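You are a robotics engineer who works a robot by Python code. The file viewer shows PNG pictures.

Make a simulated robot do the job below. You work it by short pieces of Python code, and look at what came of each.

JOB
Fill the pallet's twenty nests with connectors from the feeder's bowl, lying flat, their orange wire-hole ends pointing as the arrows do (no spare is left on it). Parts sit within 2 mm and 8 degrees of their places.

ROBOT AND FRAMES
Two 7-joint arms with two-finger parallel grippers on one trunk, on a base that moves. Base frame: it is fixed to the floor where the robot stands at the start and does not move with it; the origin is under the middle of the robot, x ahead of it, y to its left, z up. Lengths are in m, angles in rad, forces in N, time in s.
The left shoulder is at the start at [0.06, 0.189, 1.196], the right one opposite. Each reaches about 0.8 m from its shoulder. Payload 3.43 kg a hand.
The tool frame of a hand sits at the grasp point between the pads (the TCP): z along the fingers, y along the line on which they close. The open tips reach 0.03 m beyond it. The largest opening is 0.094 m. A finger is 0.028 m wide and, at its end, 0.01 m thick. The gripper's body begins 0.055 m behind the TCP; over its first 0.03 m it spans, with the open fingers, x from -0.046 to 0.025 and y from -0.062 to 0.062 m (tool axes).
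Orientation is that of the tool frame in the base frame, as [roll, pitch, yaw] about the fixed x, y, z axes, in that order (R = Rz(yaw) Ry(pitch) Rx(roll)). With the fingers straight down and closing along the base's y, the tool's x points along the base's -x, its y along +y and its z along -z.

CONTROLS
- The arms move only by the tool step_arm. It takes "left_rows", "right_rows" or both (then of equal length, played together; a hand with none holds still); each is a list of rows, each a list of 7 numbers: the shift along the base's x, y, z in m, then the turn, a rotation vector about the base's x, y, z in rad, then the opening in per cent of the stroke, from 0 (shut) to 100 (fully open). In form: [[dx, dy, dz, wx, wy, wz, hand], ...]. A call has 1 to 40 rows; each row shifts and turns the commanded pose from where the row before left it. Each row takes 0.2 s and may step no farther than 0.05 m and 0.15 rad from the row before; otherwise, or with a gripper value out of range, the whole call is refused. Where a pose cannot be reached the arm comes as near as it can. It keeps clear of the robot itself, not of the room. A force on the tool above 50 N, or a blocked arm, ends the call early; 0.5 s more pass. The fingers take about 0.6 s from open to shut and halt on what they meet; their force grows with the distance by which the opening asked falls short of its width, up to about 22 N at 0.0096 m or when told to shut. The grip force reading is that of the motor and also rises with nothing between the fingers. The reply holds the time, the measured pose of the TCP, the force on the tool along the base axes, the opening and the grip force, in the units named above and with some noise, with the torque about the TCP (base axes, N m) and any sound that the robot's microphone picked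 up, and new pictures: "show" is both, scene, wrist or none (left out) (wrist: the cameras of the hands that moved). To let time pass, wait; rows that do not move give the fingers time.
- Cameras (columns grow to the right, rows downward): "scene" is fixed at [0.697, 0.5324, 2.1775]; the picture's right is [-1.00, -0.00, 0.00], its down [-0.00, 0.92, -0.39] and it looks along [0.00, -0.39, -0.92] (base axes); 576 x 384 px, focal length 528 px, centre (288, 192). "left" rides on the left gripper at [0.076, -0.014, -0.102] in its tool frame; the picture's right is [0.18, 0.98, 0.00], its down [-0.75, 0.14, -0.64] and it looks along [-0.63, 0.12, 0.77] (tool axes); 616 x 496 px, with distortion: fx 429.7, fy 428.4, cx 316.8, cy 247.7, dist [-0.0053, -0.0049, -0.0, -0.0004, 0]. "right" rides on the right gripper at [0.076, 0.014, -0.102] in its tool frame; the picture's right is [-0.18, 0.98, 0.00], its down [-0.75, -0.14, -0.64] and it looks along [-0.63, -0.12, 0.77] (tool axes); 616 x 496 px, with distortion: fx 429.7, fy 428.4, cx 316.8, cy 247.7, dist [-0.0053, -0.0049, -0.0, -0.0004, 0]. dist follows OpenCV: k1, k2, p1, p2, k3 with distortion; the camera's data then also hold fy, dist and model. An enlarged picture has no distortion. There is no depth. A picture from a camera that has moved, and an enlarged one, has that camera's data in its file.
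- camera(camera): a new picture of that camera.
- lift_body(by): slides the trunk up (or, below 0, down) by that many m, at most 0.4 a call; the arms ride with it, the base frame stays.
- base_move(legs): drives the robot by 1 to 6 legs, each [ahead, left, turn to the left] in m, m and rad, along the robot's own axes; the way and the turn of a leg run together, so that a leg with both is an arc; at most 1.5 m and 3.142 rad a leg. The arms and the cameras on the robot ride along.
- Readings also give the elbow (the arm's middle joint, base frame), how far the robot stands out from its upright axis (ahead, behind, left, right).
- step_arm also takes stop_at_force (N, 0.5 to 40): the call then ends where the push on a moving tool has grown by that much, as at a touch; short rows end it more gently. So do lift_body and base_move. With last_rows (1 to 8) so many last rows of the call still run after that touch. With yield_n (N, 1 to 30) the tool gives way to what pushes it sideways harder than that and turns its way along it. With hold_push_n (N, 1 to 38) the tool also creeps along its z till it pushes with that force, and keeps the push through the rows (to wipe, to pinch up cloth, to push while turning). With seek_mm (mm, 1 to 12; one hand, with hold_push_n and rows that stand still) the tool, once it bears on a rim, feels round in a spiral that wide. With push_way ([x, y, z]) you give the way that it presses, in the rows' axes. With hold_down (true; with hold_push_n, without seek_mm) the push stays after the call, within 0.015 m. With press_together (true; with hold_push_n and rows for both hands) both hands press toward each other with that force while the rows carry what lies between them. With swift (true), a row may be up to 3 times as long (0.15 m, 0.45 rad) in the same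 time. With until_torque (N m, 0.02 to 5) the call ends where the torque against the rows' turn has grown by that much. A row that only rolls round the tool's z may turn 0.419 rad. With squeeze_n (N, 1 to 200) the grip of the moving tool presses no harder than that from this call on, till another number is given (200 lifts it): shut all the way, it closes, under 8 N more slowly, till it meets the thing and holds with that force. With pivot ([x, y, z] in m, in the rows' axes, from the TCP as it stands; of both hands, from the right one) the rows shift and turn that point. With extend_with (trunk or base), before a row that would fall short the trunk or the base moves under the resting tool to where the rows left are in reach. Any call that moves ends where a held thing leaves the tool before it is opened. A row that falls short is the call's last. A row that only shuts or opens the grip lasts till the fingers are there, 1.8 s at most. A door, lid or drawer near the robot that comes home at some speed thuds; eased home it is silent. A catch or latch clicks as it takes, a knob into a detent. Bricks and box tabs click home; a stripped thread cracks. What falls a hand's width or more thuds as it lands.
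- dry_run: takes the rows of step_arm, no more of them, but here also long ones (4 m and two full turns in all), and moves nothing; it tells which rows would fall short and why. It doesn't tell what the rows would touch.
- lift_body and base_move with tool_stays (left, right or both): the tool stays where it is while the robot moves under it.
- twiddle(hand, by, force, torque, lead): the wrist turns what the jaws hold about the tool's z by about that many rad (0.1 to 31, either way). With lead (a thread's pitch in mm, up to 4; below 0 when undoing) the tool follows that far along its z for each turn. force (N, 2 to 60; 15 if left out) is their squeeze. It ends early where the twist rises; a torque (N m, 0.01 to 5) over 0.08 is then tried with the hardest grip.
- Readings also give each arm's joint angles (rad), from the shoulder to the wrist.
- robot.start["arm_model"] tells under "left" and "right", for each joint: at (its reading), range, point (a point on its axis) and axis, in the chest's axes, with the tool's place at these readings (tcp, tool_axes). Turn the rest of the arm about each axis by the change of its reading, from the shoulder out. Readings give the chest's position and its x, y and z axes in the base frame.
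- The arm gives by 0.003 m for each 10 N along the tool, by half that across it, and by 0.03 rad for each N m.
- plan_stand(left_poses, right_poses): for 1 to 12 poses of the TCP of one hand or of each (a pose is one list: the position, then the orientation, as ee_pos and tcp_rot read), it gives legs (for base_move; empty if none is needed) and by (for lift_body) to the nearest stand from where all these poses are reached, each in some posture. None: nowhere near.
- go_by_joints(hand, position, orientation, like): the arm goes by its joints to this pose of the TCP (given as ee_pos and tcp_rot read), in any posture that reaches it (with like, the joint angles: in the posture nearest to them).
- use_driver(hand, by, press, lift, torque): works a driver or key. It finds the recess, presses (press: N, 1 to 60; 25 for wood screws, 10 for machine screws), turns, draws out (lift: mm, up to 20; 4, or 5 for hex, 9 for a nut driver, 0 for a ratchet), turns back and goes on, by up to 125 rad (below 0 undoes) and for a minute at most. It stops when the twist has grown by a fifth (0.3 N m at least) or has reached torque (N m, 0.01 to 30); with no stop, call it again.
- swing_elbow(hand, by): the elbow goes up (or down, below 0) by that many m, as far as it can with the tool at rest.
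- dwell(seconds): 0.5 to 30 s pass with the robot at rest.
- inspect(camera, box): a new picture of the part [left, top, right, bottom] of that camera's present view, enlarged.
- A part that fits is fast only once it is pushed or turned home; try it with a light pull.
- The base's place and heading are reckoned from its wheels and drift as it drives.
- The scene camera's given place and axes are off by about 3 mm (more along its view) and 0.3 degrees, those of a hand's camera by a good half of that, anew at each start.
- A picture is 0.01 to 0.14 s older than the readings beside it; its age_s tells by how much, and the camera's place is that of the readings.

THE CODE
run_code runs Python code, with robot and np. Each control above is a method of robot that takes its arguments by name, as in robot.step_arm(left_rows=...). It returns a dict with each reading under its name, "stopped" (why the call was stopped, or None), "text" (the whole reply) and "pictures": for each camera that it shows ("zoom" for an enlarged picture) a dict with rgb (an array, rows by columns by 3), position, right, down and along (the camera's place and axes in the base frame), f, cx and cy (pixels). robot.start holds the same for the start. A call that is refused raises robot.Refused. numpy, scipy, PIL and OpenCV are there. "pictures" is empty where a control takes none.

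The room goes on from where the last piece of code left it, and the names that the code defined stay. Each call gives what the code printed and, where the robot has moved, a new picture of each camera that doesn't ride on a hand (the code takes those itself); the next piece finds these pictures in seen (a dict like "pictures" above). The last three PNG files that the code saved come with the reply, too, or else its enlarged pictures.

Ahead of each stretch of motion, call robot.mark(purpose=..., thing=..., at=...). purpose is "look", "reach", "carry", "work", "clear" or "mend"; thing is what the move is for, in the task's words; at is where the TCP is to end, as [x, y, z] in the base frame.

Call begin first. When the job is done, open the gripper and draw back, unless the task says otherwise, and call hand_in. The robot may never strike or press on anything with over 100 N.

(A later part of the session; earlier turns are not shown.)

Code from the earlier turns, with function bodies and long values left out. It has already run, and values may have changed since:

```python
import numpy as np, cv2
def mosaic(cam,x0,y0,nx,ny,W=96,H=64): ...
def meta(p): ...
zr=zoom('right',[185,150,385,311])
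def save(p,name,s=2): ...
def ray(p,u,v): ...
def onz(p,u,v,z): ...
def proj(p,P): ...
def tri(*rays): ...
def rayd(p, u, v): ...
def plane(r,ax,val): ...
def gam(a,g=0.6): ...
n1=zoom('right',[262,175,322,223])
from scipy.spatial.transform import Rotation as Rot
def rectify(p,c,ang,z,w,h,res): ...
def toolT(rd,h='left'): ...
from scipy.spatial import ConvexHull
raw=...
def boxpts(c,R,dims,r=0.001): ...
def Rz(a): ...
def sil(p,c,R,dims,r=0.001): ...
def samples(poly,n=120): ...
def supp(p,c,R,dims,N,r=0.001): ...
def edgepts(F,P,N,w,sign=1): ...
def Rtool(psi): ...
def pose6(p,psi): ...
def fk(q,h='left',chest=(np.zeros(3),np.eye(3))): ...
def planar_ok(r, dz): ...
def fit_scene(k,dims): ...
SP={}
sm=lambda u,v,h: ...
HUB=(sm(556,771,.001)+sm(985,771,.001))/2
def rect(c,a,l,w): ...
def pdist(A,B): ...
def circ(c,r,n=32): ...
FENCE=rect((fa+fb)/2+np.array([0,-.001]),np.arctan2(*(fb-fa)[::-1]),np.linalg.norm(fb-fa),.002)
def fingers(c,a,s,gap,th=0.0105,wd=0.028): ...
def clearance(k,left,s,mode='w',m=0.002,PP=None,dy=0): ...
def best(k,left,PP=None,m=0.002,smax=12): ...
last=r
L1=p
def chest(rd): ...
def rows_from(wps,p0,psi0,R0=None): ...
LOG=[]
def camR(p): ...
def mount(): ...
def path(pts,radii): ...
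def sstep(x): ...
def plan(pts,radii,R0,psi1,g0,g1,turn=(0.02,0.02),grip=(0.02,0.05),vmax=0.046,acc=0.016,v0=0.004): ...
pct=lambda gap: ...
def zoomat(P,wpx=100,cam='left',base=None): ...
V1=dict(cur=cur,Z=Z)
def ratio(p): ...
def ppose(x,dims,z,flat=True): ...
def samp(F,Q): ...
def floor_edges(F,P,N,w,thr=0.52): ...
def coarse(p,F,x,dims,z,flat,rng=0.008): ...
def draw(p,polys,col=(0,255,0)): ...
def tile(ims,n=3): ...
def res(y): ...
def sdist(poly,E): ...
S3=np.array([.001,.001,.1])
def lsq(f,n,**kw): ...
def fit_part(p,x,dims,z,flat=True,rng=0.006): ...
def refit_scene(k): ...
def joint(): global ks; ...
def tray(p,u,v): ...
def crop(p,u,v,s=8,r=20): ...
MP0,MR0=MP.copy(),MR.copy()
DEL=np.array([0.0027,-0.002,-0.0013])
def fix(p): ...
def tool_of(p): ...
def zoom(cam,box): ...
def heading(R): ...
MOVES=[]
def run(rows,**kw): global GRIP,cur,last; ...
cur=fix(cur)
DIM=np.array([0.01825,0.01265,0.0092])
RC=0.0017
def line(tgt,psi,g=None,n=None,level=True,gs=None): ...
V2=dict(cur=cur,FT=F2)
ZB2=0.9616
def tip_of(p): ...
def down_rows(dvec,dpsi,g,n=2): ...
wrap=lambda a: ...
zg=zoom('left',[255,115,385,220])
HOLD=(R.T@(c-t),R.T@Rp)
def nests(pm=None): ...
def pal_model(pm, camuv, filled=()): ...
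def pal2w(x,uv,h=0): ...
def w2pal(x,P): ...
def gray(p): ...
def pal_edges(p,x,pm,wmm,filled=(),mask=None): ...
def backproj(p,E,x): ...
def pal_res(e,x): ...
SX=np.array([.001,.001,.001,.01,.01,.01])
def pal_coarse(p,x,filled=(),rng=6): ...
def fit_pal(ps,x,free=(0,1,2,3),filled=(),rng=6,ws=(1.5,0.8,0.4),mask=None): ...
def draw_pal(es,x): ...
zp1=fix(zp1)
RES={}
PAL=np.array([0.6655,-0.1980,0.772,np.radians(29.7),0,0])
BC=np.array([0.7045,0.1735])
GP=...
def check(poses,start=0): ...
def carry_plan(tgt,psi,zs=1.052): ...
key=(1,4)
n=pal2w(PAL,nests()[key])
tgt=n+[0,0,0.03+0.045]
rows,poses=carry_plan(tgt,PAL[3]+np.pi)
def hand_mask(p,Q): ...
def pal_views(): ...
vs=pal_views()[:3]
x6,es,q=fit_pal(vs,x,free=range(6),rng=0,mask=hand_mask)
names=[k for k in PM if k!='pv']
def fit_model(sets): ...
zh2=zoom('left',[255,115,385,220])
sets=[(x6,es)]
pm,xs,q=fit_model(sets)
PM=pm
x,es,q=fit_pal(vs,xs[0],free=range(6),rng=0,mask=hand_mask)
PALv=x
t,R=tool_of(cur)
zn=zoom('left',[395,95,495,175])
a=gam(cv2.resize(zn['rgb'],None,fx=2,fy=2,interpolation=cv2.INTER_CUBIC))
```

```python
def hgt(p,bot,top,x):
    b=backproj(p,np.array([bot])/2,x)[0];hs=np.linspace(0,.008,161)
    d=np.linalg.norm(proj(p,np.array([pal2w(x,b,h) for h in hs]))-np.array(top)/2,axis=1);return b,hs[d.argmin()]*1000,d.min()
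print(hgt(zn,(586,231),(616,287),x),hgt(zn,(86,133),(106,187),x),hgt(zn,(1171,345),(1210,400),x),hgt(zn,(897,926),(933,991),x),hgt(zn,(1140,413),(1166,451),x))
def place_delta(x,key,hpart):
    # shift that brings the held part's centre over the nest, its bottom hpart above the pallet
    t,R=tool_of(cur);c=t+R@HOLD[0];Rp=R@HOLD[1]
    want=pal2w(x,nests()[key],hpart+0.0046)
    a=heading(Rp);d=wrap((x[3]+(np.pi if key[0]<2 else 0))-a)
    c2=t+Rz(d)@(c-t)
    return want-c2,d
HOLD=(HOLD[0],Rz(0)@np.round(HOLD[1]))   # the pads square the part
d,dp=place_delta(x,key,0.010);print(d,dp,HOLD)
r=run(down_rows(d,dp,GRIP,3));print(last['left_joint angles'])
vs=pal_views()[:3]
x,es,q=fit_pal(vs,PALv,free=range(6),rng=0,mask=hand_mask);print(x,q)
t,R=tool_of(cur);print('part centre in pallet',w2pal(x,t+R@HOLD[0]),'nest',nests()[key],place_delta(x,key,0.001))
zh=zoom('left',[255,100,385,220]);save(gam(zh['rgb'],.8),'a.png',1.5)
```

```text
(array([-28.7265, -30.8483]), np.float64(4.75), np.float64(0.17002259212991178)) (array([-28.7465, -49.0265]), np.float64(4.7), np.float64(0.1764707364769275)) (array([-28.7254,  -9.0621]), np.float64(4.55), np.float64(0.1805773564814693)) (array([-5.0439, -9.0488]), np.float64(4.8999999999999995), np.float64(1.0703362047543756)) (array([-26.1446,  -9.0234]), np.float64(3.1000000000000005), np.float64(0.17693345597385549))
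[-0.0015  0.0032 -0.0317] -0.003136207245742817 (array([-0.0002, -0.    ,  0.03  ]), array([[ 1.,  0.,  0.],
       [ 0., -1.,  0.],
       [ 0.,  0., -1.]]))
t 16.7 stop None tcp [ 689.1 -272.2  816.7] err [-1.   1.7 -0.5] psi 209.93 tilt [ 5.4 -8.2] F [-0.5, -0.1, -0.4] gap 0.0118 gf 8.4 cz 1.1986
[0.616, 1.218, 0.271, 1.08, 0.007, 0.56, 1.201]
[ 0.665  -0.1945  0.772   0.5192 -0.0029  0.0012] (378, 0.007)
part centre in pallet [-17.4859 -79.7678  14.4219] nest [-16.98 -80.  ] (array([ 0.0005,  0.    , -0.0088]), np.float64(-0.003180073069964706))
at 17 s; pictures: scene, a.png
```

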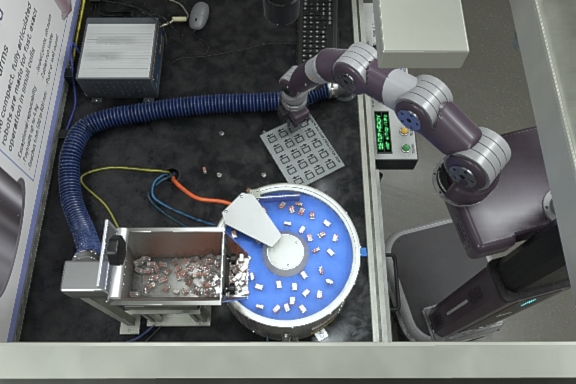

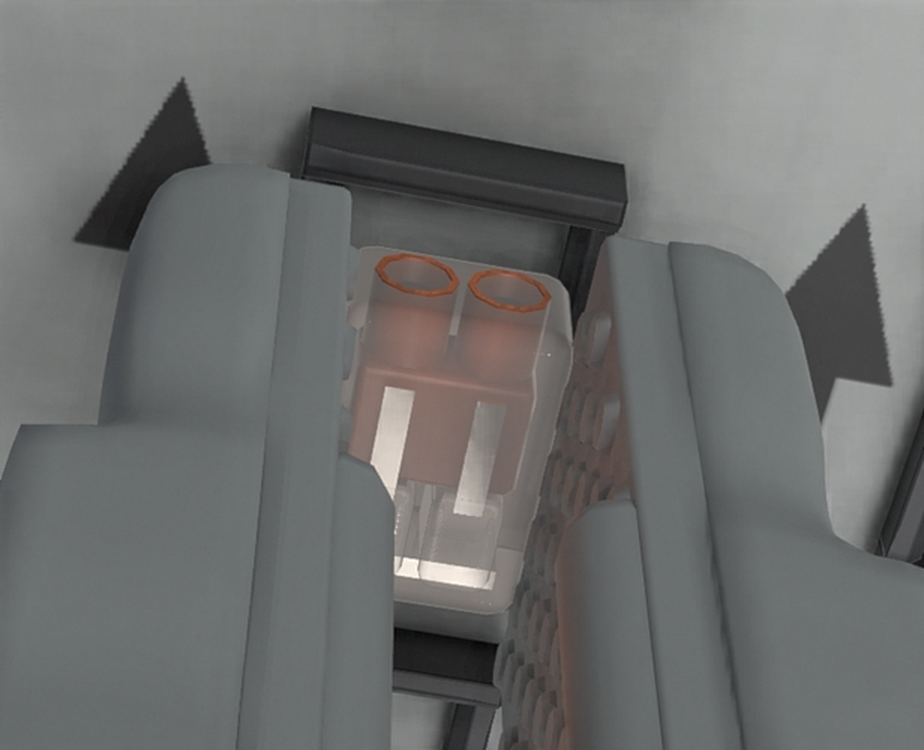

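```python
PALv=x
d,dp=place_delta(x,key,0.001)
r=run(down_rows(d,dp,GRIP,2),stop_at_force=4);print(last['left_joint angles'],last['left_ft_torque'])
vs=pal_views()[:3]
x,es,q=fit_pal(vs,PALv,free=range(6),rng=3,mask=hand_mask);print(x,q)
t,R=tool_of(cur);print('part centre in pallet',w2pal(x,t+R@HOLD[0]),'nest',nests()[key])
zh=zoom('left',[255,115,385,220]);t,R=tool_of(zh);zh['rgb']=gam(zh['rgb'],.8);save(draw(zh,[sil(zh,t+R@HOLD[0],R@HOLD[1],DIM,RC)]),'a.png',1.5)
```

```text
t 17.5 stop None tcp [ 690.5 -271.9  807. ] err [ 0.9  0.3 -0.8] psi 209.34 tilt [ 6.4 -6.8] F [0.9, 0.9, -0.8] gap 0.0118 gf 8.0 cz 1.1986
[0.62, 1.25, 0.267, 1.056, 0.007, 0.557, 1.189] [0.0, -0.08, 0.01]
[ 0.6659 -0.195   0.7719  0.5178 -0.0021 -0.001 ] (316, 0.005)
part centre in pallet [-16.4174 -79.2718   4.8723] nest [-16.98 -80.  ]
at 17 s; pictures: scene, a.png
```

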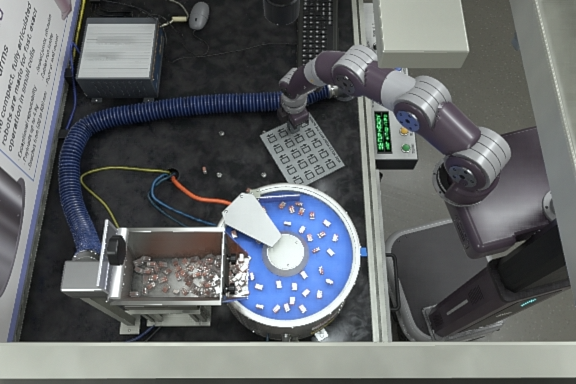

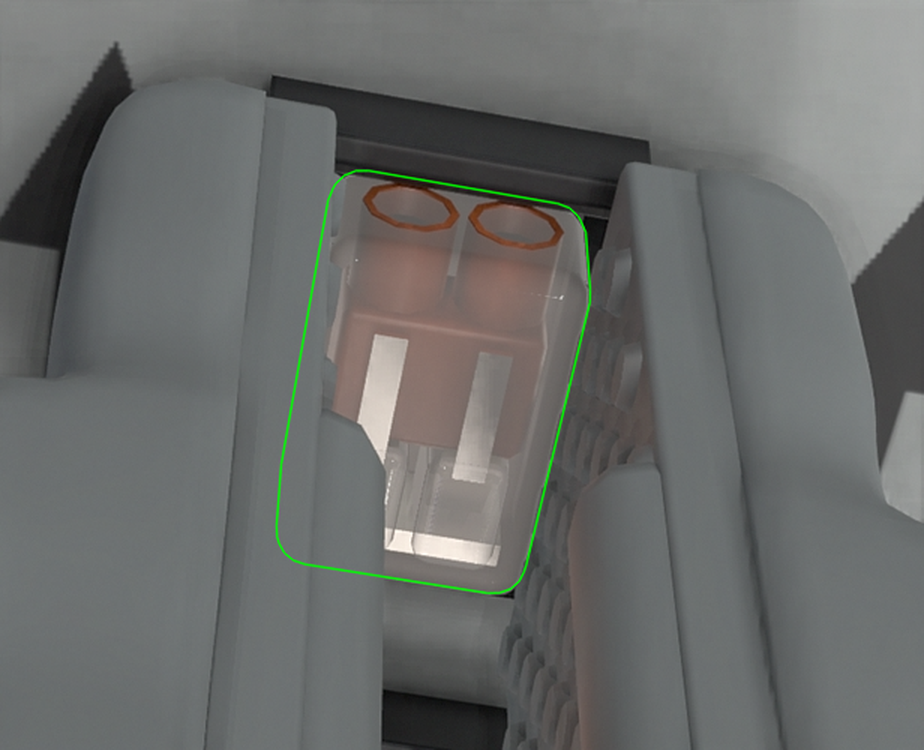

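```python
# commanded pose, tracked by summing rows (the pose data have ~0.7 mm of noise)
t,R=tool_of(fix(L1));CP=t.copy();CR=R.copy()
for w in rows_first if 'rows_first' in globals() else []: pass
CP=np.array([SP_first for SP_first in (0.5856,0.2141,1.046)]);CR=Rtool(np.radians(225))
offs=[]
for t0,want,t,R0,Rw,R,r in MOVES:
    CP=CP+(want-t0);CR=Rw@R0.T@CR;offs.append(t-CP);print(((t-CP)*1000).round(1),(Rot.from_matrix(R@CR.T).as_rotvec()*1000).round(1))
CP=CP+np.mean(offs,0);SHIFT=np.zeros(3)
def fix(p):
    q=dict(p)
    if 'raw' not in q: q['raw']={k:np.array(p[k]) for k in('position','right','down','along')}
    g=q['raw'];C=camR(g);R=C@MR0.T
    q['tool']=(g['position']-R@MP0+SHIFT,R)
    q['position']=g['position']-R@DEL+SHIFT
    q['right'],q['down'],q['along']=C.T;q['gap']=last['left_finger_gap']
    return q
def run(rows,**kw):
    global last,cur,GRIP,CP,CR,SHIFT
    r=robot.step_arm(left_rows=rows,show='wrist',**kw);last=r;GRIP=rows[-1][6]
    for w in rows: CR=Rot.from_rotvec(w[3:6]).as_matrix()@CR
    CP=CP+np.array(rows)[:,:3].sum(0)
    SHIFT=np.zeros(3);c=fix(r['pictures']['left']);t,R=tool_of(c);e=t-CP
    if r['stopped'] or np.linalg.norm(e)>0.005:
        print('!!! off the plan',r['stopped'],e);CP=t.copy();CR=Rtool(heading(R))
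    SHIFT=CP-t;cur=fix(r['pictures']['left']);LOG.append((r,meta(cur)))
    print('t',r['t'],'tcp',(CP*1000).round(1),'e',(e*1000).round(1),'psi',round(np.degrees(heading(R)),1),'dpsi',round(np.degrees(wrap(heading(R)-heading(CR))),2),'tilt',(R[:2,2]*1000).round(0),'F',r['left_wrist_force'],'gap',r['left_finger_gap'],'gf',r['left_grasp_force'],'cz',r['chest position'][2])
    extra=[l for l in r['text'].split('\n') if not any(l.startswith(k) for k in('t:','left_','right_','trunk','robot x','stands','chest','left joints allow'))]
    if extra: print(extra)
    return r
PAL=np.r_[x[:3]+CP-tool_of(cur)[0],0.5190,0,0];print(PAL)
# part map in the arm's frame
def procrustes(A,B):
    a,b=A.mean(0),B.mean(0);H=(A-a).T@(B-b);th=np.arctan2(H[0,1]-H[1,0],H[0,0]+H[1,1]);return th,b-Rz(th)[:2,:2]@a
ks=list(V2['FT']);th,tr=procrustes(np.array([SP[k][:2] for k in ks]),np.array([(V2['FT'][k]['x'][:2]+V1['FT'][k]['x'][:2])/2 for k in ks]));print(th,tr)
s2b=lambda q:np.asarray(q)[...,:2]@Rz(th)[:2,:2].T+tr
BM={k:np.r_[s2b(SP[k]),SP[k][2]+th] for k in SP}
for k in ks: BM[k]=(V2['FT'][k]['x']+V1['FT'][k]['x'])/2
HUB=np.r_[s2b(HUB),ZB2];FENCE=s2b(FENCE);BC=HUB[:2];print(HUB)
DIMc=np.array([0.0181,0.0125,0.0091])
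def clearance(k,left,s,mode='w',m=0.002,PP=None,dy=0):
    PP=PP or BM
    x=PP[k];a=x[2]+(0 if mode=='w' else np.pi/2);gap=(DIMc[1] if mode=='w' else DIMc[0])+2*m
    c=x[:2]+dy*np.array([-np.sin(a),np.cos(a)]);out=[]
    for F in fingers(c,a,s,gap):
        for j in left:
            if j!=k and np.linalg.norm(PP[j][:2]-x[:2])<.06: out.append((pdist(F,rect(PP[j][:2],PP[j][2],DIMc[0],DIMc[1] if j<30 else DIMc[2])),j))
        out.append((pdist(F,circ(HUB,.055)),'hub'));out.append((.161-np.linalg.norm(F-HUB[:2],axis=1).max(),'rim'))
    for F in fingers(c,a,s,gap,th=.015,wd=.029): out.append((pdist(F,FENCE),'fence'))
    return min(out,key=lambda t:t[0])
LEFT=set(raw)-{11};FILLED={(1,4):11}
lf=set(LEFT);todo={k for k in lf if k<30}
while todo:
    b={k:best(k,lf,BM) for k in todo};k=max(b,key=lambda k:b[k][0]);print(k,round(np.degrees(BM[k][2])%360),b[k][1:]);todo.remove(k);lf.remove(k)
def grasp_pose(k,G,x=None):
    x=BM[k] if x is None else x
    a=x[2]+(0 if G['mode']=='w' else np.pi/2)
    c=x[:2]+G['s']*np.array([np.cos(a),np.sin(a)])+G.get('dy',0)*np.array([-np.sin(a),np.cos(a)])
    psi=a%(2*np.pi)
    if abs(wrap(psi-np.radians(G['psi'])))>np.pi/2: psi=(psi+np.pi)%(2*np.pi)
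    return c,psi
BOFF=np.zeros(3)
def reach(k,G,release=True,hover=0.019):
    global HOLD
    c,psi=grasp_pose(k,G);w=DIMc[1] if G['mode']=='w' else DIMc[0];g1=pct(w+2*G['m'])
    tgt=np.array([c[0],c[1],ZB2+0.03+hover])+BOFF
    wh=last['left_finger_gap'];g0=pct(wh+0.0065)
    if abs(g1-g0)<pct(0.0035): g0=g1 if g1>pct(wh+0.0045) else g1+pct(0.0036)
    zs=1.052;a=np.array([CP[0],CP[1],zs-0.02]);b=np.array([tgt[0],tgt[1],zs+0.014]);L=np.linalg.norm((b-a)[:2])
    ss=np.linspace(0,1,100);rr=np.linalg.norm(a[:2]+ss[:,None]*(b-a)[:2]-BC,axis=1);free=L*ss[np.argmax(rr<0.19)]
    rows,poses=plan([CP,a,b,tgt],[(a[2]-CP[2]-0.02,free),(min(0.06,L-free),0.04)],CR,psi,g0,g1,turn=(0.03,0.04),grip=None)
    for i,w_ in enumerate(rows): w_[6]=float(g0 if i<3 else g1)
    cl=check(poses[:-3]);print('reach',k,len(rows),'rows, clear',cl,'gaps',round(g0*.94,1),round(g1*.94,1));assert cl>6
    robot.mark(purpose='clear',thing='connector set in its nest',at=(CP+[0,0,0.02]).tolist())
    r=run([[0,0,0,0,0,0,float(g0)]]);HOLD=None
    robot.mark(purpose='reach',thing="connector in the feeder's bowl",at=[float(c[0]),float(c[1]),ZB2+0.0345])
    return run(rows)
G=dict(mode='w',s=0,m=0.003,psi=211)
r=reach(8,G);save(cur,'a.png',2)
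```

```text
[-3.3  2.3 -0.5] [-3.5  4.4  0.8]
[-2.9  2.2 -0.4] [ 5.   8.6 -1.6]
[-1.8  1.   1.5] [-2.9  0.3  2.5]
[-2.8  2.7  1. ] [-1.4  1.9  5.5]
[-1.9  3.   0.2] [ 0.1  0.8 -1.7]
[ 0.6653 -0.1958  0.7721  0.519   0.      0.    ]
0.012265340396115007 [ 0.0046 -0.0055]
[0.7058 0.1745 0.9616]
8 213 (np.float64(4.1), 'w', 0, 9)
5 321 (np.float64(14.3), 'w', 0, 'rim')
9 254 (np.float64(12.4), 'w', 0, 'rim')
10 311 (np.float64(5.4), 'w', 0, 33)
13 280 (np.float64(4.3), 'w', 0, 'hub')
21 306 (np.float64(3.2), 'w', 0, 18)
15 342 (np.float64(3.7), 'w', -3, 37)
12 303 (np.float64(3.8), 'w', -5, 'hub')
14 278 (np.float64(3.4), 'w', 4, 16)
16 225 (np.float64(3.1), 'w', -3, 17)
17 81 (np.float64(11.3), 'w', 0, 'rim')
4 264 (np.float64(5.8), 'l', 0, 3)
18 87 (np.float64(2.8), 'w', -12, 19)
19 290 (np.float64(3.7), 'l', -2, 20)
20 50 (np.float64(4.9), 'w', 0, 'rim')
7 286 (np.float64(2.6), 'l', -12, 6)
6 66 (np.float64(3.8), 'w', -3, 'hub')
3 77 (np.float64(-0.1), 'l', 12, 31)
2 290 (np.float64(1.6), 'w', -12, 31)
1 52 (np.float64(-6.0), 'w', 12, 'fence')
reach 8 16 rows, clear 23.6 gaps 18.5 18.5
t 18.1 tcp [ 689.8 -272.7  807.2] e [ 0.6  0.5 -0. ] psi 209.3 dpsi -0.11 tilt [ 5. -6.] F [0.2, -0.6, -0.2] gap 0.019 gf 0.1 cz 1.1986
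t 22.3 tcp [ 619.7  127.5 1010.6] e [ 0.8  1.5 -2.2] psi 213.3 dpsi 0.02 tilt [-2.  4.] F [0.0, 0.3, 0.6] gap 0.019 gf 0.0 cz 1.198
at 22 s; pictures: scene, a.png
```

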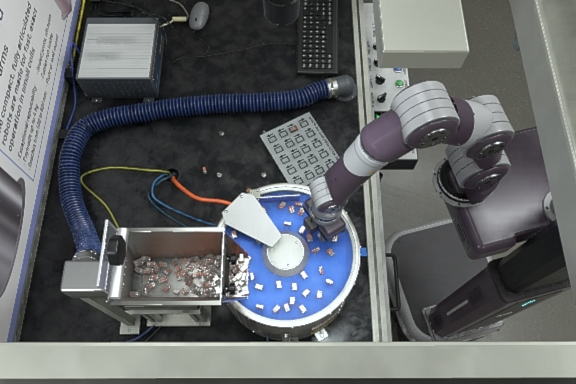

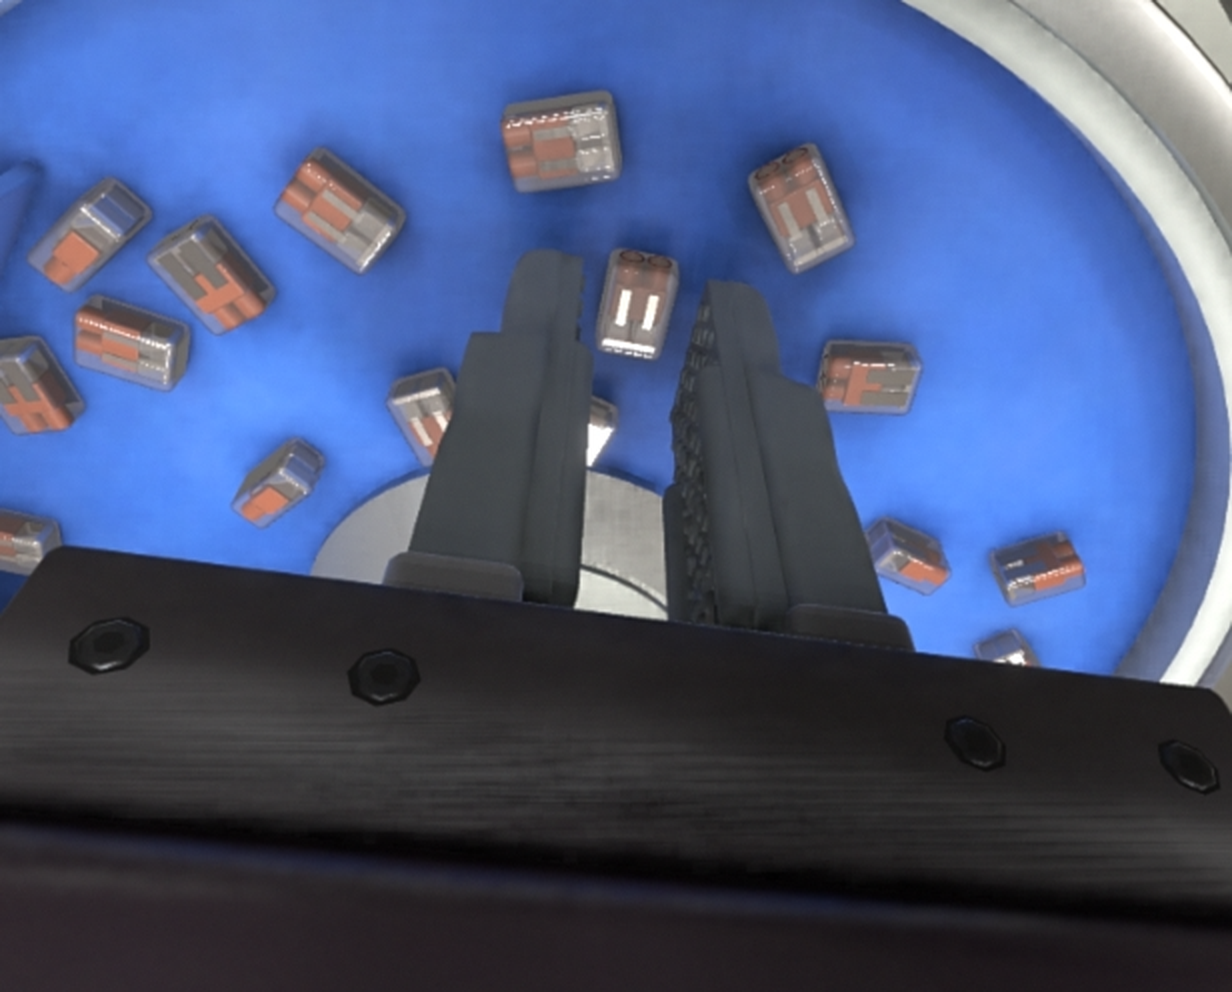

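```python
def survey(k=None,show=True,maxd=0.11):
    t,R=tool_of(cur);z=ZB2+SHIFT[2];out={}
    for j in LEFT:
        c,Rp,D=ppose(BM[j],DIM,z,j<30);s=sil(cur,c,Rp,D,RC);P,N=samples(s,40)
        if np.linalg.norm(c[:2]-t[:2])>maxd: continue
        vis=(P[:,0]>2)&(P[:,0]<614)&(P[:,1]>2)&(P[:,1]<494)&~hand_mask(cur,P)
        if j!=k and vis.mean()<0.85: continue
        p=zoomat(c,110);f=fit_part(p,BM[j],DIM,z,j<30,0.004)
        if j==k or (f['n']>75 and f['rms']<0.12): out[j]=f
    ks=list(out);A=np.array([BM[j][:2] for j in ks]);B=np.array([out[j]['x'][:2] for j in ks])
    dz=0
    if len(ks)>=3:
        a,b=A-A.mean(0),B-B.mean(0);th_,_=procrustes(A,B);sc=((a@Rz(th_)[:2,:2].T)*b).sum()/(a*a).sum()
        dz=(cur['position'][2]-z-0.005)*(1-1/sc);res=np.abs(sc*a@Rz(th_)[:2,:2].T-b).max()
        print('survey',ks,'floor by scale vs camera z: %.2f mm'%(dz*1000),'rot %.2f'%np.degrees(th_),'shift',((B-A).mean(0)*1000).round(1),'maxres %.2f'%(res*1000))
    if k is not None: print('part',k,((out[k]['x']-BM[k])*[1000,1000,57.3]).round(2),'n',out[k]['n'],'rms',round(out[k]['rms'],3))
    return out,z,dz
out,z,dz=survey(8)
for j,f in out.items(): print(j,((f['x']-BM[j])*[1000,1000,57.3]).round(2),f['n'],round(f['rms'],3))
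save(tile([draw(f['p'],[sil(f['p'],*ppose(f['x'],DIM,z,j<30),RC)]) for j,f in out.items()],4),'a.png',.75)
zs_=zoom('scene',[256,104,352,168]);save(zs_,'b.png',2)
```

```text
survey [2, 3, 4, 5, 8, 9, 31] floor by scale vs camera z: -0.21 mm rot -0.06 shift [-0.6  1. ] maxres 0.40
part 8 [-0.49  0.93 -0.62] n 120 rms 0.034
2 [-0.91  0.94  0.48] 120 0.049
3 [-0.22  1.05 -5.63] 120 0.043
4 [-0.28  0.93  6.73] 120 0.02
5 [-0.59  1.15  0.85] 120 0.045
8 [-0.49  0.93 -0.62] 120 0.034
9 [-0.56  1.09 -0.51] 120 0.049
31 [-0.86  1.2  -0.23] 120 0.05
at 22 s; pictures: a.png, b.png
```

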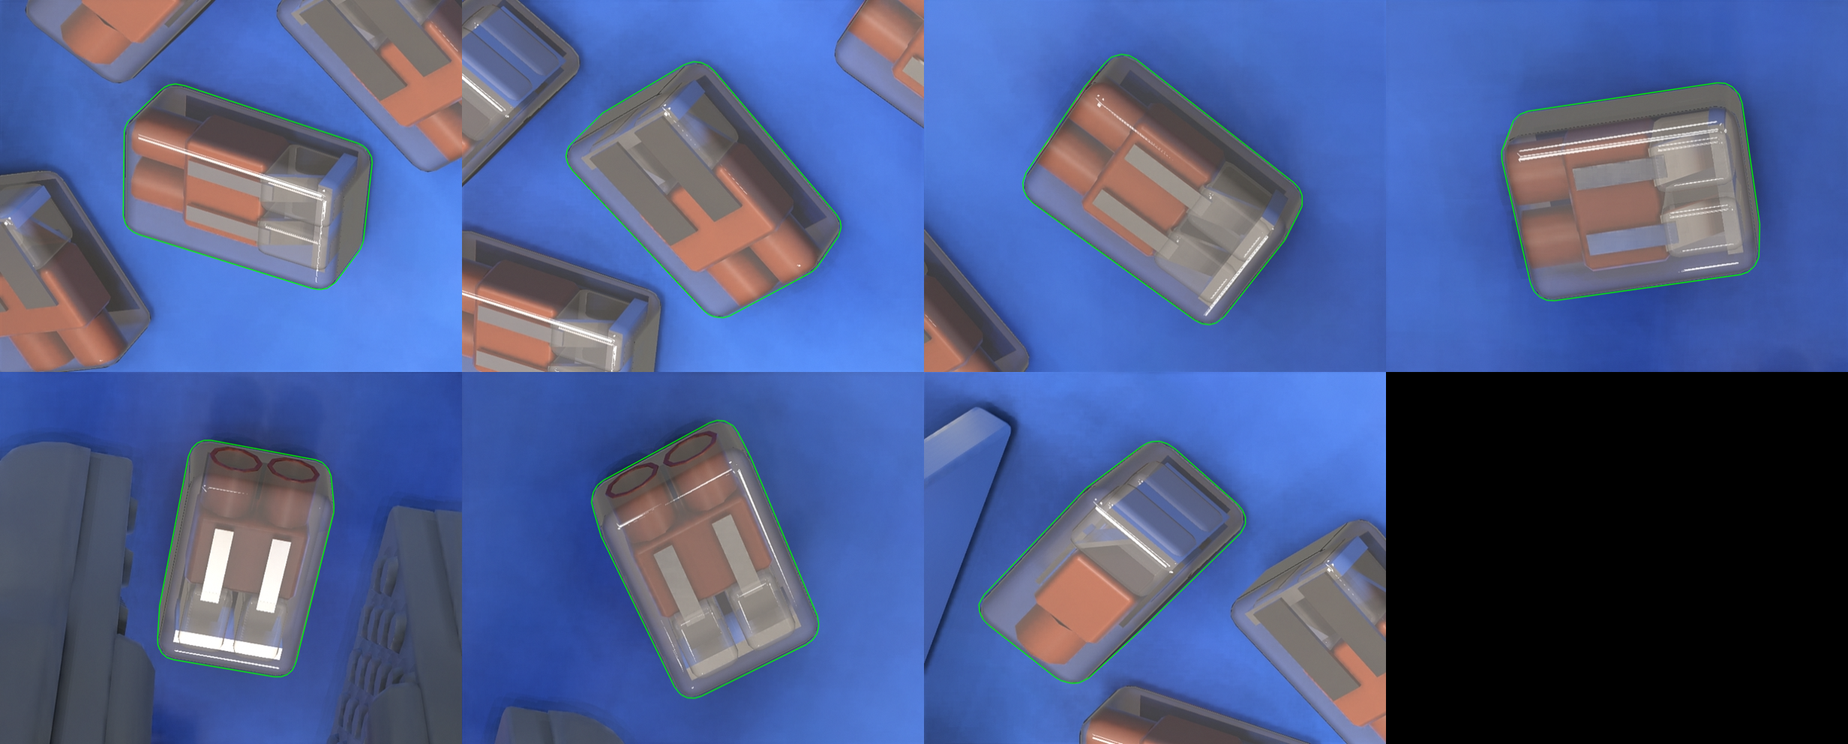

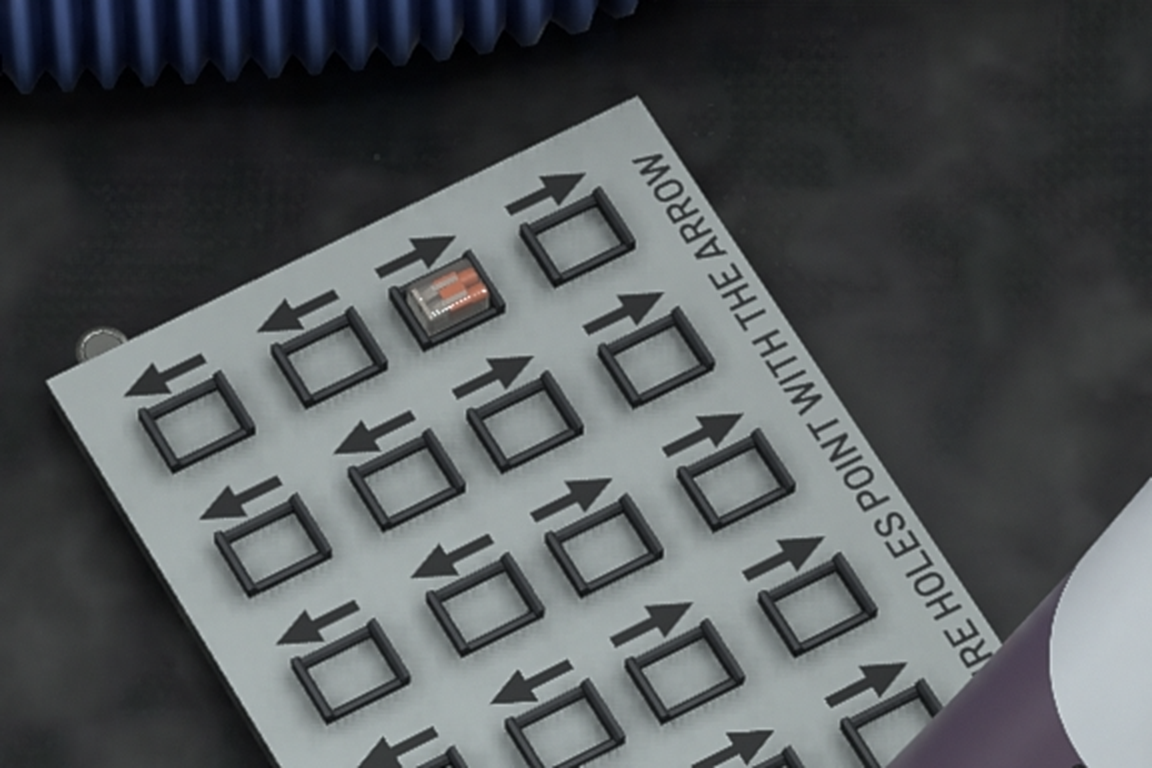

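```python
HG=0.0047
def update_map(out):
    ks=list(out);sh=np.median([out[j]['x'][:2]-BM[j][:2] for j in ks],0)
    for j in ks:
        if out[j]['n']>75: BM[j]=np.r_[out[j]['x'][:2]-sh,out[j]['x'][2]]
    return sh
def grasp(k,G,out,z):
    global HOLD,zg,HOLDZ
    f=out[k];assert f['n']>40 and f['rms']<0.15
    update_map(out)
    cl=clearance(k,LEFT,G['s'],G['mode'],(last['left_finger_gap']-(DIMc[1] if G['mode']=='w' else DIMc[0]))/2,dy=G.get('dy',0));print('clearance',round(cl[0]*1000,1),cl[1])
    assert cl[0]>G.get('mincl',0.001)
    c,psi=grasp_pose(k,G,f['x']);d=np.r_[c,z+G.get('h',HG)]-tip_of(cur);dpsi=wrap(psi-heading(tool_of(cur)[1]));print('delta',(d*1000).round(1),round(np.degrees(dpsi),1))
    assert np.linalg.norm(d[:2])<0.005 and abs(dpsi)<0.15
    w=DIMc[1] if G['mode']=='w' else DIMc[0]
    r=run(down_rows(d,dpsi,GRIP,3)+[[0,0,0,0,0,0,pct(w-G.get('sq',0.0042))]],stop_at_force=5)
    assert not r['stopped'] and abs(r['left_finger_gap']-(w-0.0008))<0.001, 'grip'
    LEFT.discard(k);return inhand(k,G,f)
def inhand(k,G,f):
    global HOLD,zg
    z=ZB2+SHIFT[2];t,R=tool_of(cur)
    a=heading(R);a=a+np.round(wrap(f['x'][2]-a)/(np.pi/2))*np.pi/2
    tp=tip_of(cur);ex=np.array([np.cos(heading(R)),np.sin(heading(R))]);s0=(f['x'][:2]-tp[:2])@ex
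    zg=zoomat(np.r_[tp[:2]+s0*ex,z+.0046],130);F=ratio(zg);s=s0
    for ww in (30,14,6):
        pose=lambda s:ppose(np.r_[tp[:2]+s*ex,a],DIM,z)
        P,N=samples(sil(zg,*pose(s),RC),240);E,ok=floor_edges(F,P,N,ww);ok&=np.abs(N[:,1])>0.9;E=E[ok]
        q=lsq(lambda y:sdist(sil(zg,*pose(s+y[0]/1000),RC),E),1,loss='cauchy',f_scale=2);s=s+(q.x[0]-1)/1000
    c,Rp,_=pose(s);HOLD=(R.T@(c-t),np.round(R.T@Rp))
    print('in hand',(HOLD[0]*1000).round(2),'moved %.2f'%((s-s0)*1000),'n',len(E),'med %.1f px'%np.median(np.abs(q.fun)))
    assert len(E)>10 and abs(s-s0)<0.002
    return draw(zg,[sil(zg,c,Rp,DIM,RC)])
POFF=np.zeros(3)
def carry(key,hover=0.013):
    t,R=tool_of(cur);a=heading(CR@HOLD[1]);want=PAL[3]+(np.pi if key[0]<2 else 0)
    psi=heading(CR)+wrap(want-a)
    assert np.radians(60)<psi<np.radians(315),psi
    n=pal2w(PAL,nests()[key],0.0046)-Rtool(psi)@HOLD[0];tgt=n+[0,0,hover]+POFF
    zs=1.052;a=np.array([CP[0],CP[1],zs+0.014]);b=np.array([tgt[0],tgt[1],zs-0.02]);L=np.linalg.norm((b-a)[:2])
    ss=np.linspace(0,1,100);rr=np.linalg.norm(a[:2]+ss[:,None]*(b-a)[:2]-BC,axis=1);free=L*(1-ss[np.argmax(rr>0.19)])
    rows,poses=plan([CP,a,b,tgt],[(LIFTR,min(0.06,L-free)),(free,b[2]-tgt[2]-0.005)],CR,psi,GRIP,GRIP,turn=(0.045,0.03),grip=None)
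    cl=check(poses[2:]);print('carry',key,len(rows),'rows, clear',cl,'turn',round(np.degrees(psi-heading(CR))));assert cl>6
    robot.mark(purpose='carry',thing='connector to its nest in the pallet',at=(n+[0,0,0.001]).tolist())
    g=last['left_finger_gap'];r=run(rows);assert not r['stopped'] and abs(r['left_finger_gap']-g)<0.0006
LIFTR=0.04
def look_pal(key,show=None):
    global PALv,es
    vs=[zoom('left',b) for b in ([190,0,440,201],[366,0,616,201],[366,130,616,331],[0,0,250,201],[0,110,250,311])]
    x0=PAL.copy();x0[2]+=SHIFT[2];fl=tuple(FILLED)
    ns=[len(pal_edges(v,x0,PM,2.5,fl,pmask)['E']) for v in vs];vs=[vs[i] for i in np.argsort(ns)[::-1] if ns[i]>=12]
    x,es,q=fit_pal(vs,x0,free=(0,1,3),filled=fl,rng=5,ws=(1.2,.7),mask=pmask)
    x,es,q=fit_pal(vs,x,free=range(6),filled=fl,rng=0,ws=(.7,.4),mask=pmask);PALv=x
    t,R=tool_of(cur);o=w2pal(x,t+R@HOLD[0])-np.r_[nests()[key],4.6]
    print('pallet',((x-x0)*1000).round(1),q,'part off nest',o.round(2))
    assert q[0]>100 and q[1]<0.05
    return x,o
def pmask(p,Q):
    m=hand_mask(p,Q);x0=PAL.copy();x0[2]+=SHIFT[2]
    for kk in FILLED:
        m|=sdist(sil(p,pal2w(x0,nests()[kk],.0046),Rz(PAL[3]),DIM+[.003,.003,.001],RC),Q)<0
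    return m
def held_pic():
    t,R=tool_of(cur);zh=zoomat(t+R@HOLD[0],130);zh['rgb']=gam(zh['rgb'],.8);return draw(zh,[sil(zh,t+R@HOLD[0],R@HOLD[1],DIM,RC)])
def place(key,x,hp=0.001):
    d,dp=place_delta(x,key,hp);assert np.linalg.norm(d[:2])<0.005 and abs(dp)<0.05
    r=run(down_rows(d,dp,GRIP,3),stop_at_force=4)
    x,o=look_pal(key);assert not r['stopped'] and o[2]<2.0 and np.abs(o[:2]).max()<1.3
    return o
im1=grasp(8,G,out,z)
key=(0,4);carry(key);x,o=look_pal(key);im2=held_pic()
save(tile([im1,im2]+draw_pal(es,x)),'a.png',1)
```

```text
clearance 3.2 9
delta [ -0.4   0.8 -12.1] -0.6
t 24.6 tcp [619.2 128.3 998.5] e [-0.4 -1.8  0. ] psi 212.8 dpsi 0.15 tilt [-5.  3.] F [-0.2, -0.1, -0.3] gap 0.0119 gf 9.2 cz 1.198
in hand [-2.04 -0.01 32.27] moved -1.96 n 42 med 0.0 px
carry (0, 4) 16 rows, clear 25.3 turn -3
t 28.1 tcp [ 655.4 -293.5  822. ] e [-0.  -1.1 -0.8] psi 209.7 dpsi -0.07 tilt [-5.  2.] F [0.0, -1.0, 0.6] gap 0.0119 gf 8.7 cz 1.1996
pallet [ 0.1  1.3 -1.   1.7 -5.5  0.2] (282, 0.004) part off nest [-1.05 -0.94 12.6 ]
at 28 s; pictures: scene, a.png
```

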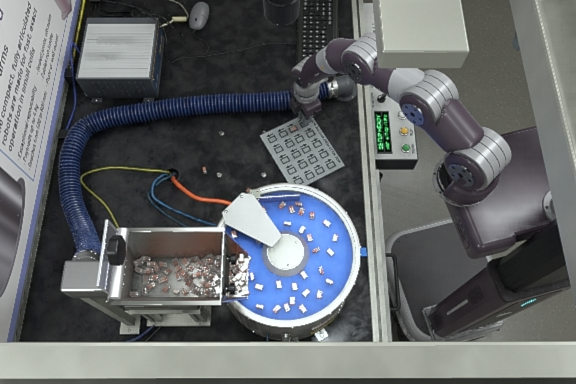

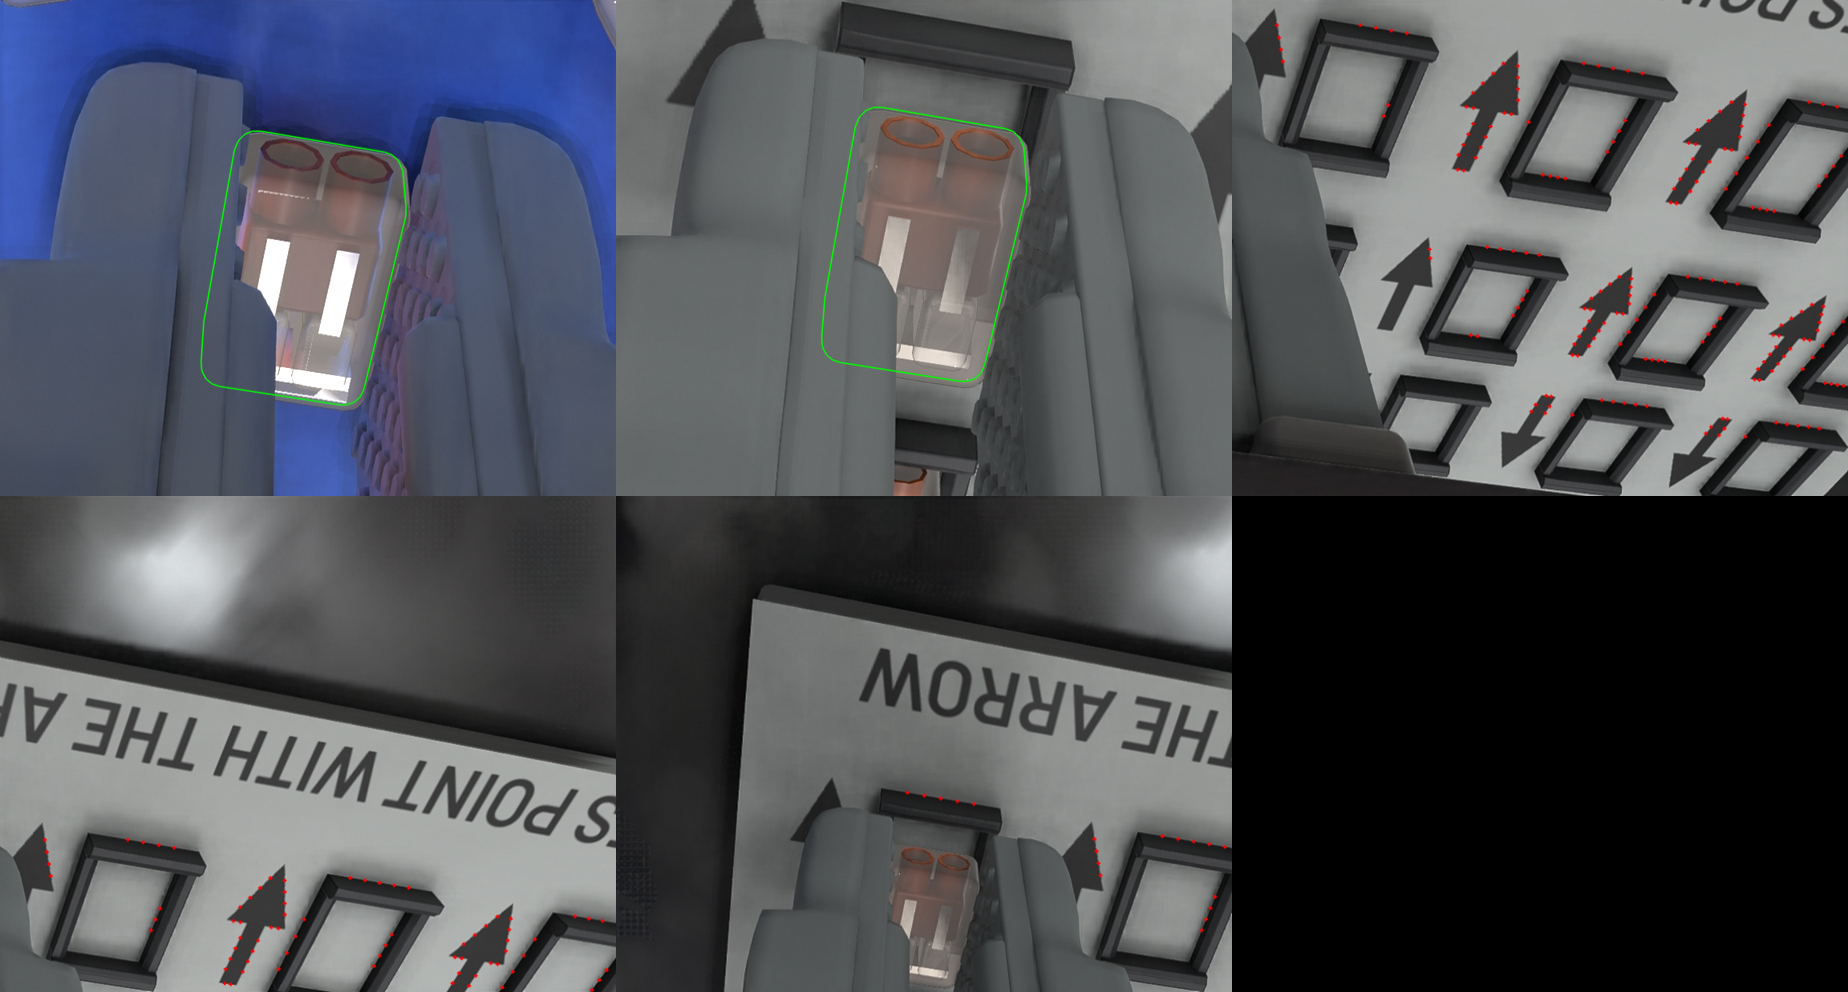

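```python
def z_by_size(fs,z):
    # common floor height from apparent sizes
    fs=list(fs)
    def res(y):
        o=[]
        for i,f in enumerate(fs):
            x=f['x']+y[1+3*i:4+3*i]*S3;cam=f['p']['position'];k=y[0]/1000/(cam[2]-z-.0046);x[:2]+=(cam[:2]-x[:2])*k
            o.append(sdist(sil(f['p'],*ppose(x,DIM,z+y[0]/1000,f['flat']),RC),f['E']))
        return np.concatenate(o)
    s=lsq(res,1+3*len(fs),loss='cauchy',f_scale=1);return (s.x[0]-1)/1000
for nm,fs,zz in (('V1',V1['FT'],0.9617),('V2',V2['FT'],0.9617),('V3',out,z)):
    print(nm,round(z_by_size(fs.values(),zz)*1000,2),[(j,round(z_by_size([f],zz)*1000,2)) for j,f in fs.items()])
def fit_hold(p,H):
    t,R=tool_of(p);F=ratio(p);c=H[0].copy()
    for ww in (16,8,4):
        mk=lambda c:sil(p,t+R@c,R@H[1],DIM,RC)
        P,N=samples(mk(c),300);E,ok=floor_edges(F,P,N,ww);ok&=np.abs(N[:,1])>0.95;E=E[ok]
        nn=((N[ok,1]>0).sum(),(N[ok,1]<0).sum())
        q=lsq(lambda y:sdist(mk(c+np.array([y[0]-0.55*y[1],0,y[1]])/1000),E),2,loss='soft_l1',f_scale=1);y=q.x-1;c=c+np.array([y[0]-0.55*y[1],0,y[1]])/1000
    return c,nn,np.median(np.abs(q.fun))
c,nn,q=fit_hold(zg,HOLD);print(c*1000,nn,q)
t,R=tool_of(zg);save(draw(zg,[sil(zg,t+R@c,R@HOLD[1],DIM,RC)]),'a.png',2)
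for rd,p in LOG[-5:]:
    t=p['tool'][0];print(rd['t'],p['raw']['position'],rd['left_ee_pos'],fk(rd['left_joint angles'],'left',chest(rd))[0],rd['chest position'],rd['left_elbow'])
```

```text
V1 0.25 [(11, np.float64(0.06)), (10, np.float64(0.5)), (33, np.float64(0.53)), (7, np.float64(0.27)), (35, np.float64(0.08)), (17, np.float64(-0.02))]
V2 -0.11 [(11, np.float64(0.14)), (10, np.float64(-0.13)), (33, np.float64(-0.46)), (7, np.float64(-0.04)), (35, np.float64(-0.09)), (17, np.float64(-0.42))]
V3 -0.69 [(2, np.float64(-0.77)), (3, np.float64(-0.68)), (4, np.float64(-0.41)), (5, np.float64(-0.83)), (8, np.float64(-0.22)), (9, np.float64(-0.93)), (31, np.float64(-0.82))]
[-0.3424 -0.0123 28.7725] (np.int64(27), np.int64(49)) 0.16602094241412146
17.5 [ 0.6308 -0.3218  0.9108] [0.6923, -0.2734, 0.8084] [ 0.6912 -0.2721  0.8078] [0.1154, 0.0425, 1.1986] [0.5522, -0.1591, 1.2229]
18.1 [ 0.6308 -0.3221  0.911 ] [0.6922, -0.2737, 0.8086] [ 0.6913 -0.2723  0.8086] [0.1153, 0.0424, 1.1986] [0.5522, -0.1591, 1.2229]
22.3 [0.5653 0.074  1.1122] [0.6225, 0.1285, 1.0104] [0.6205 0.1278 1.01  ] [0.1141, 0.0445, 1.198] [0.4826, 0.0887, 1.4519]
24.6 [0.5635 0.072  1.1024] [0.6203, 0.1264, 0.9989] [0.619  0.1273 0.9984] [0.1141, 0.0444, 1.198] [0.4911, 0.0929, 1.4428]
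28.1 [ 0.5972 -0.3458  0.9252] [0.6576, -0.2951, 0.8226] [ 0.6569 -0.2943  0.8232] [0.1159, 0.0428, 1.1996] [0.5338, -0.1778, 1.2428]
at 28 s; pictures: a.png
```

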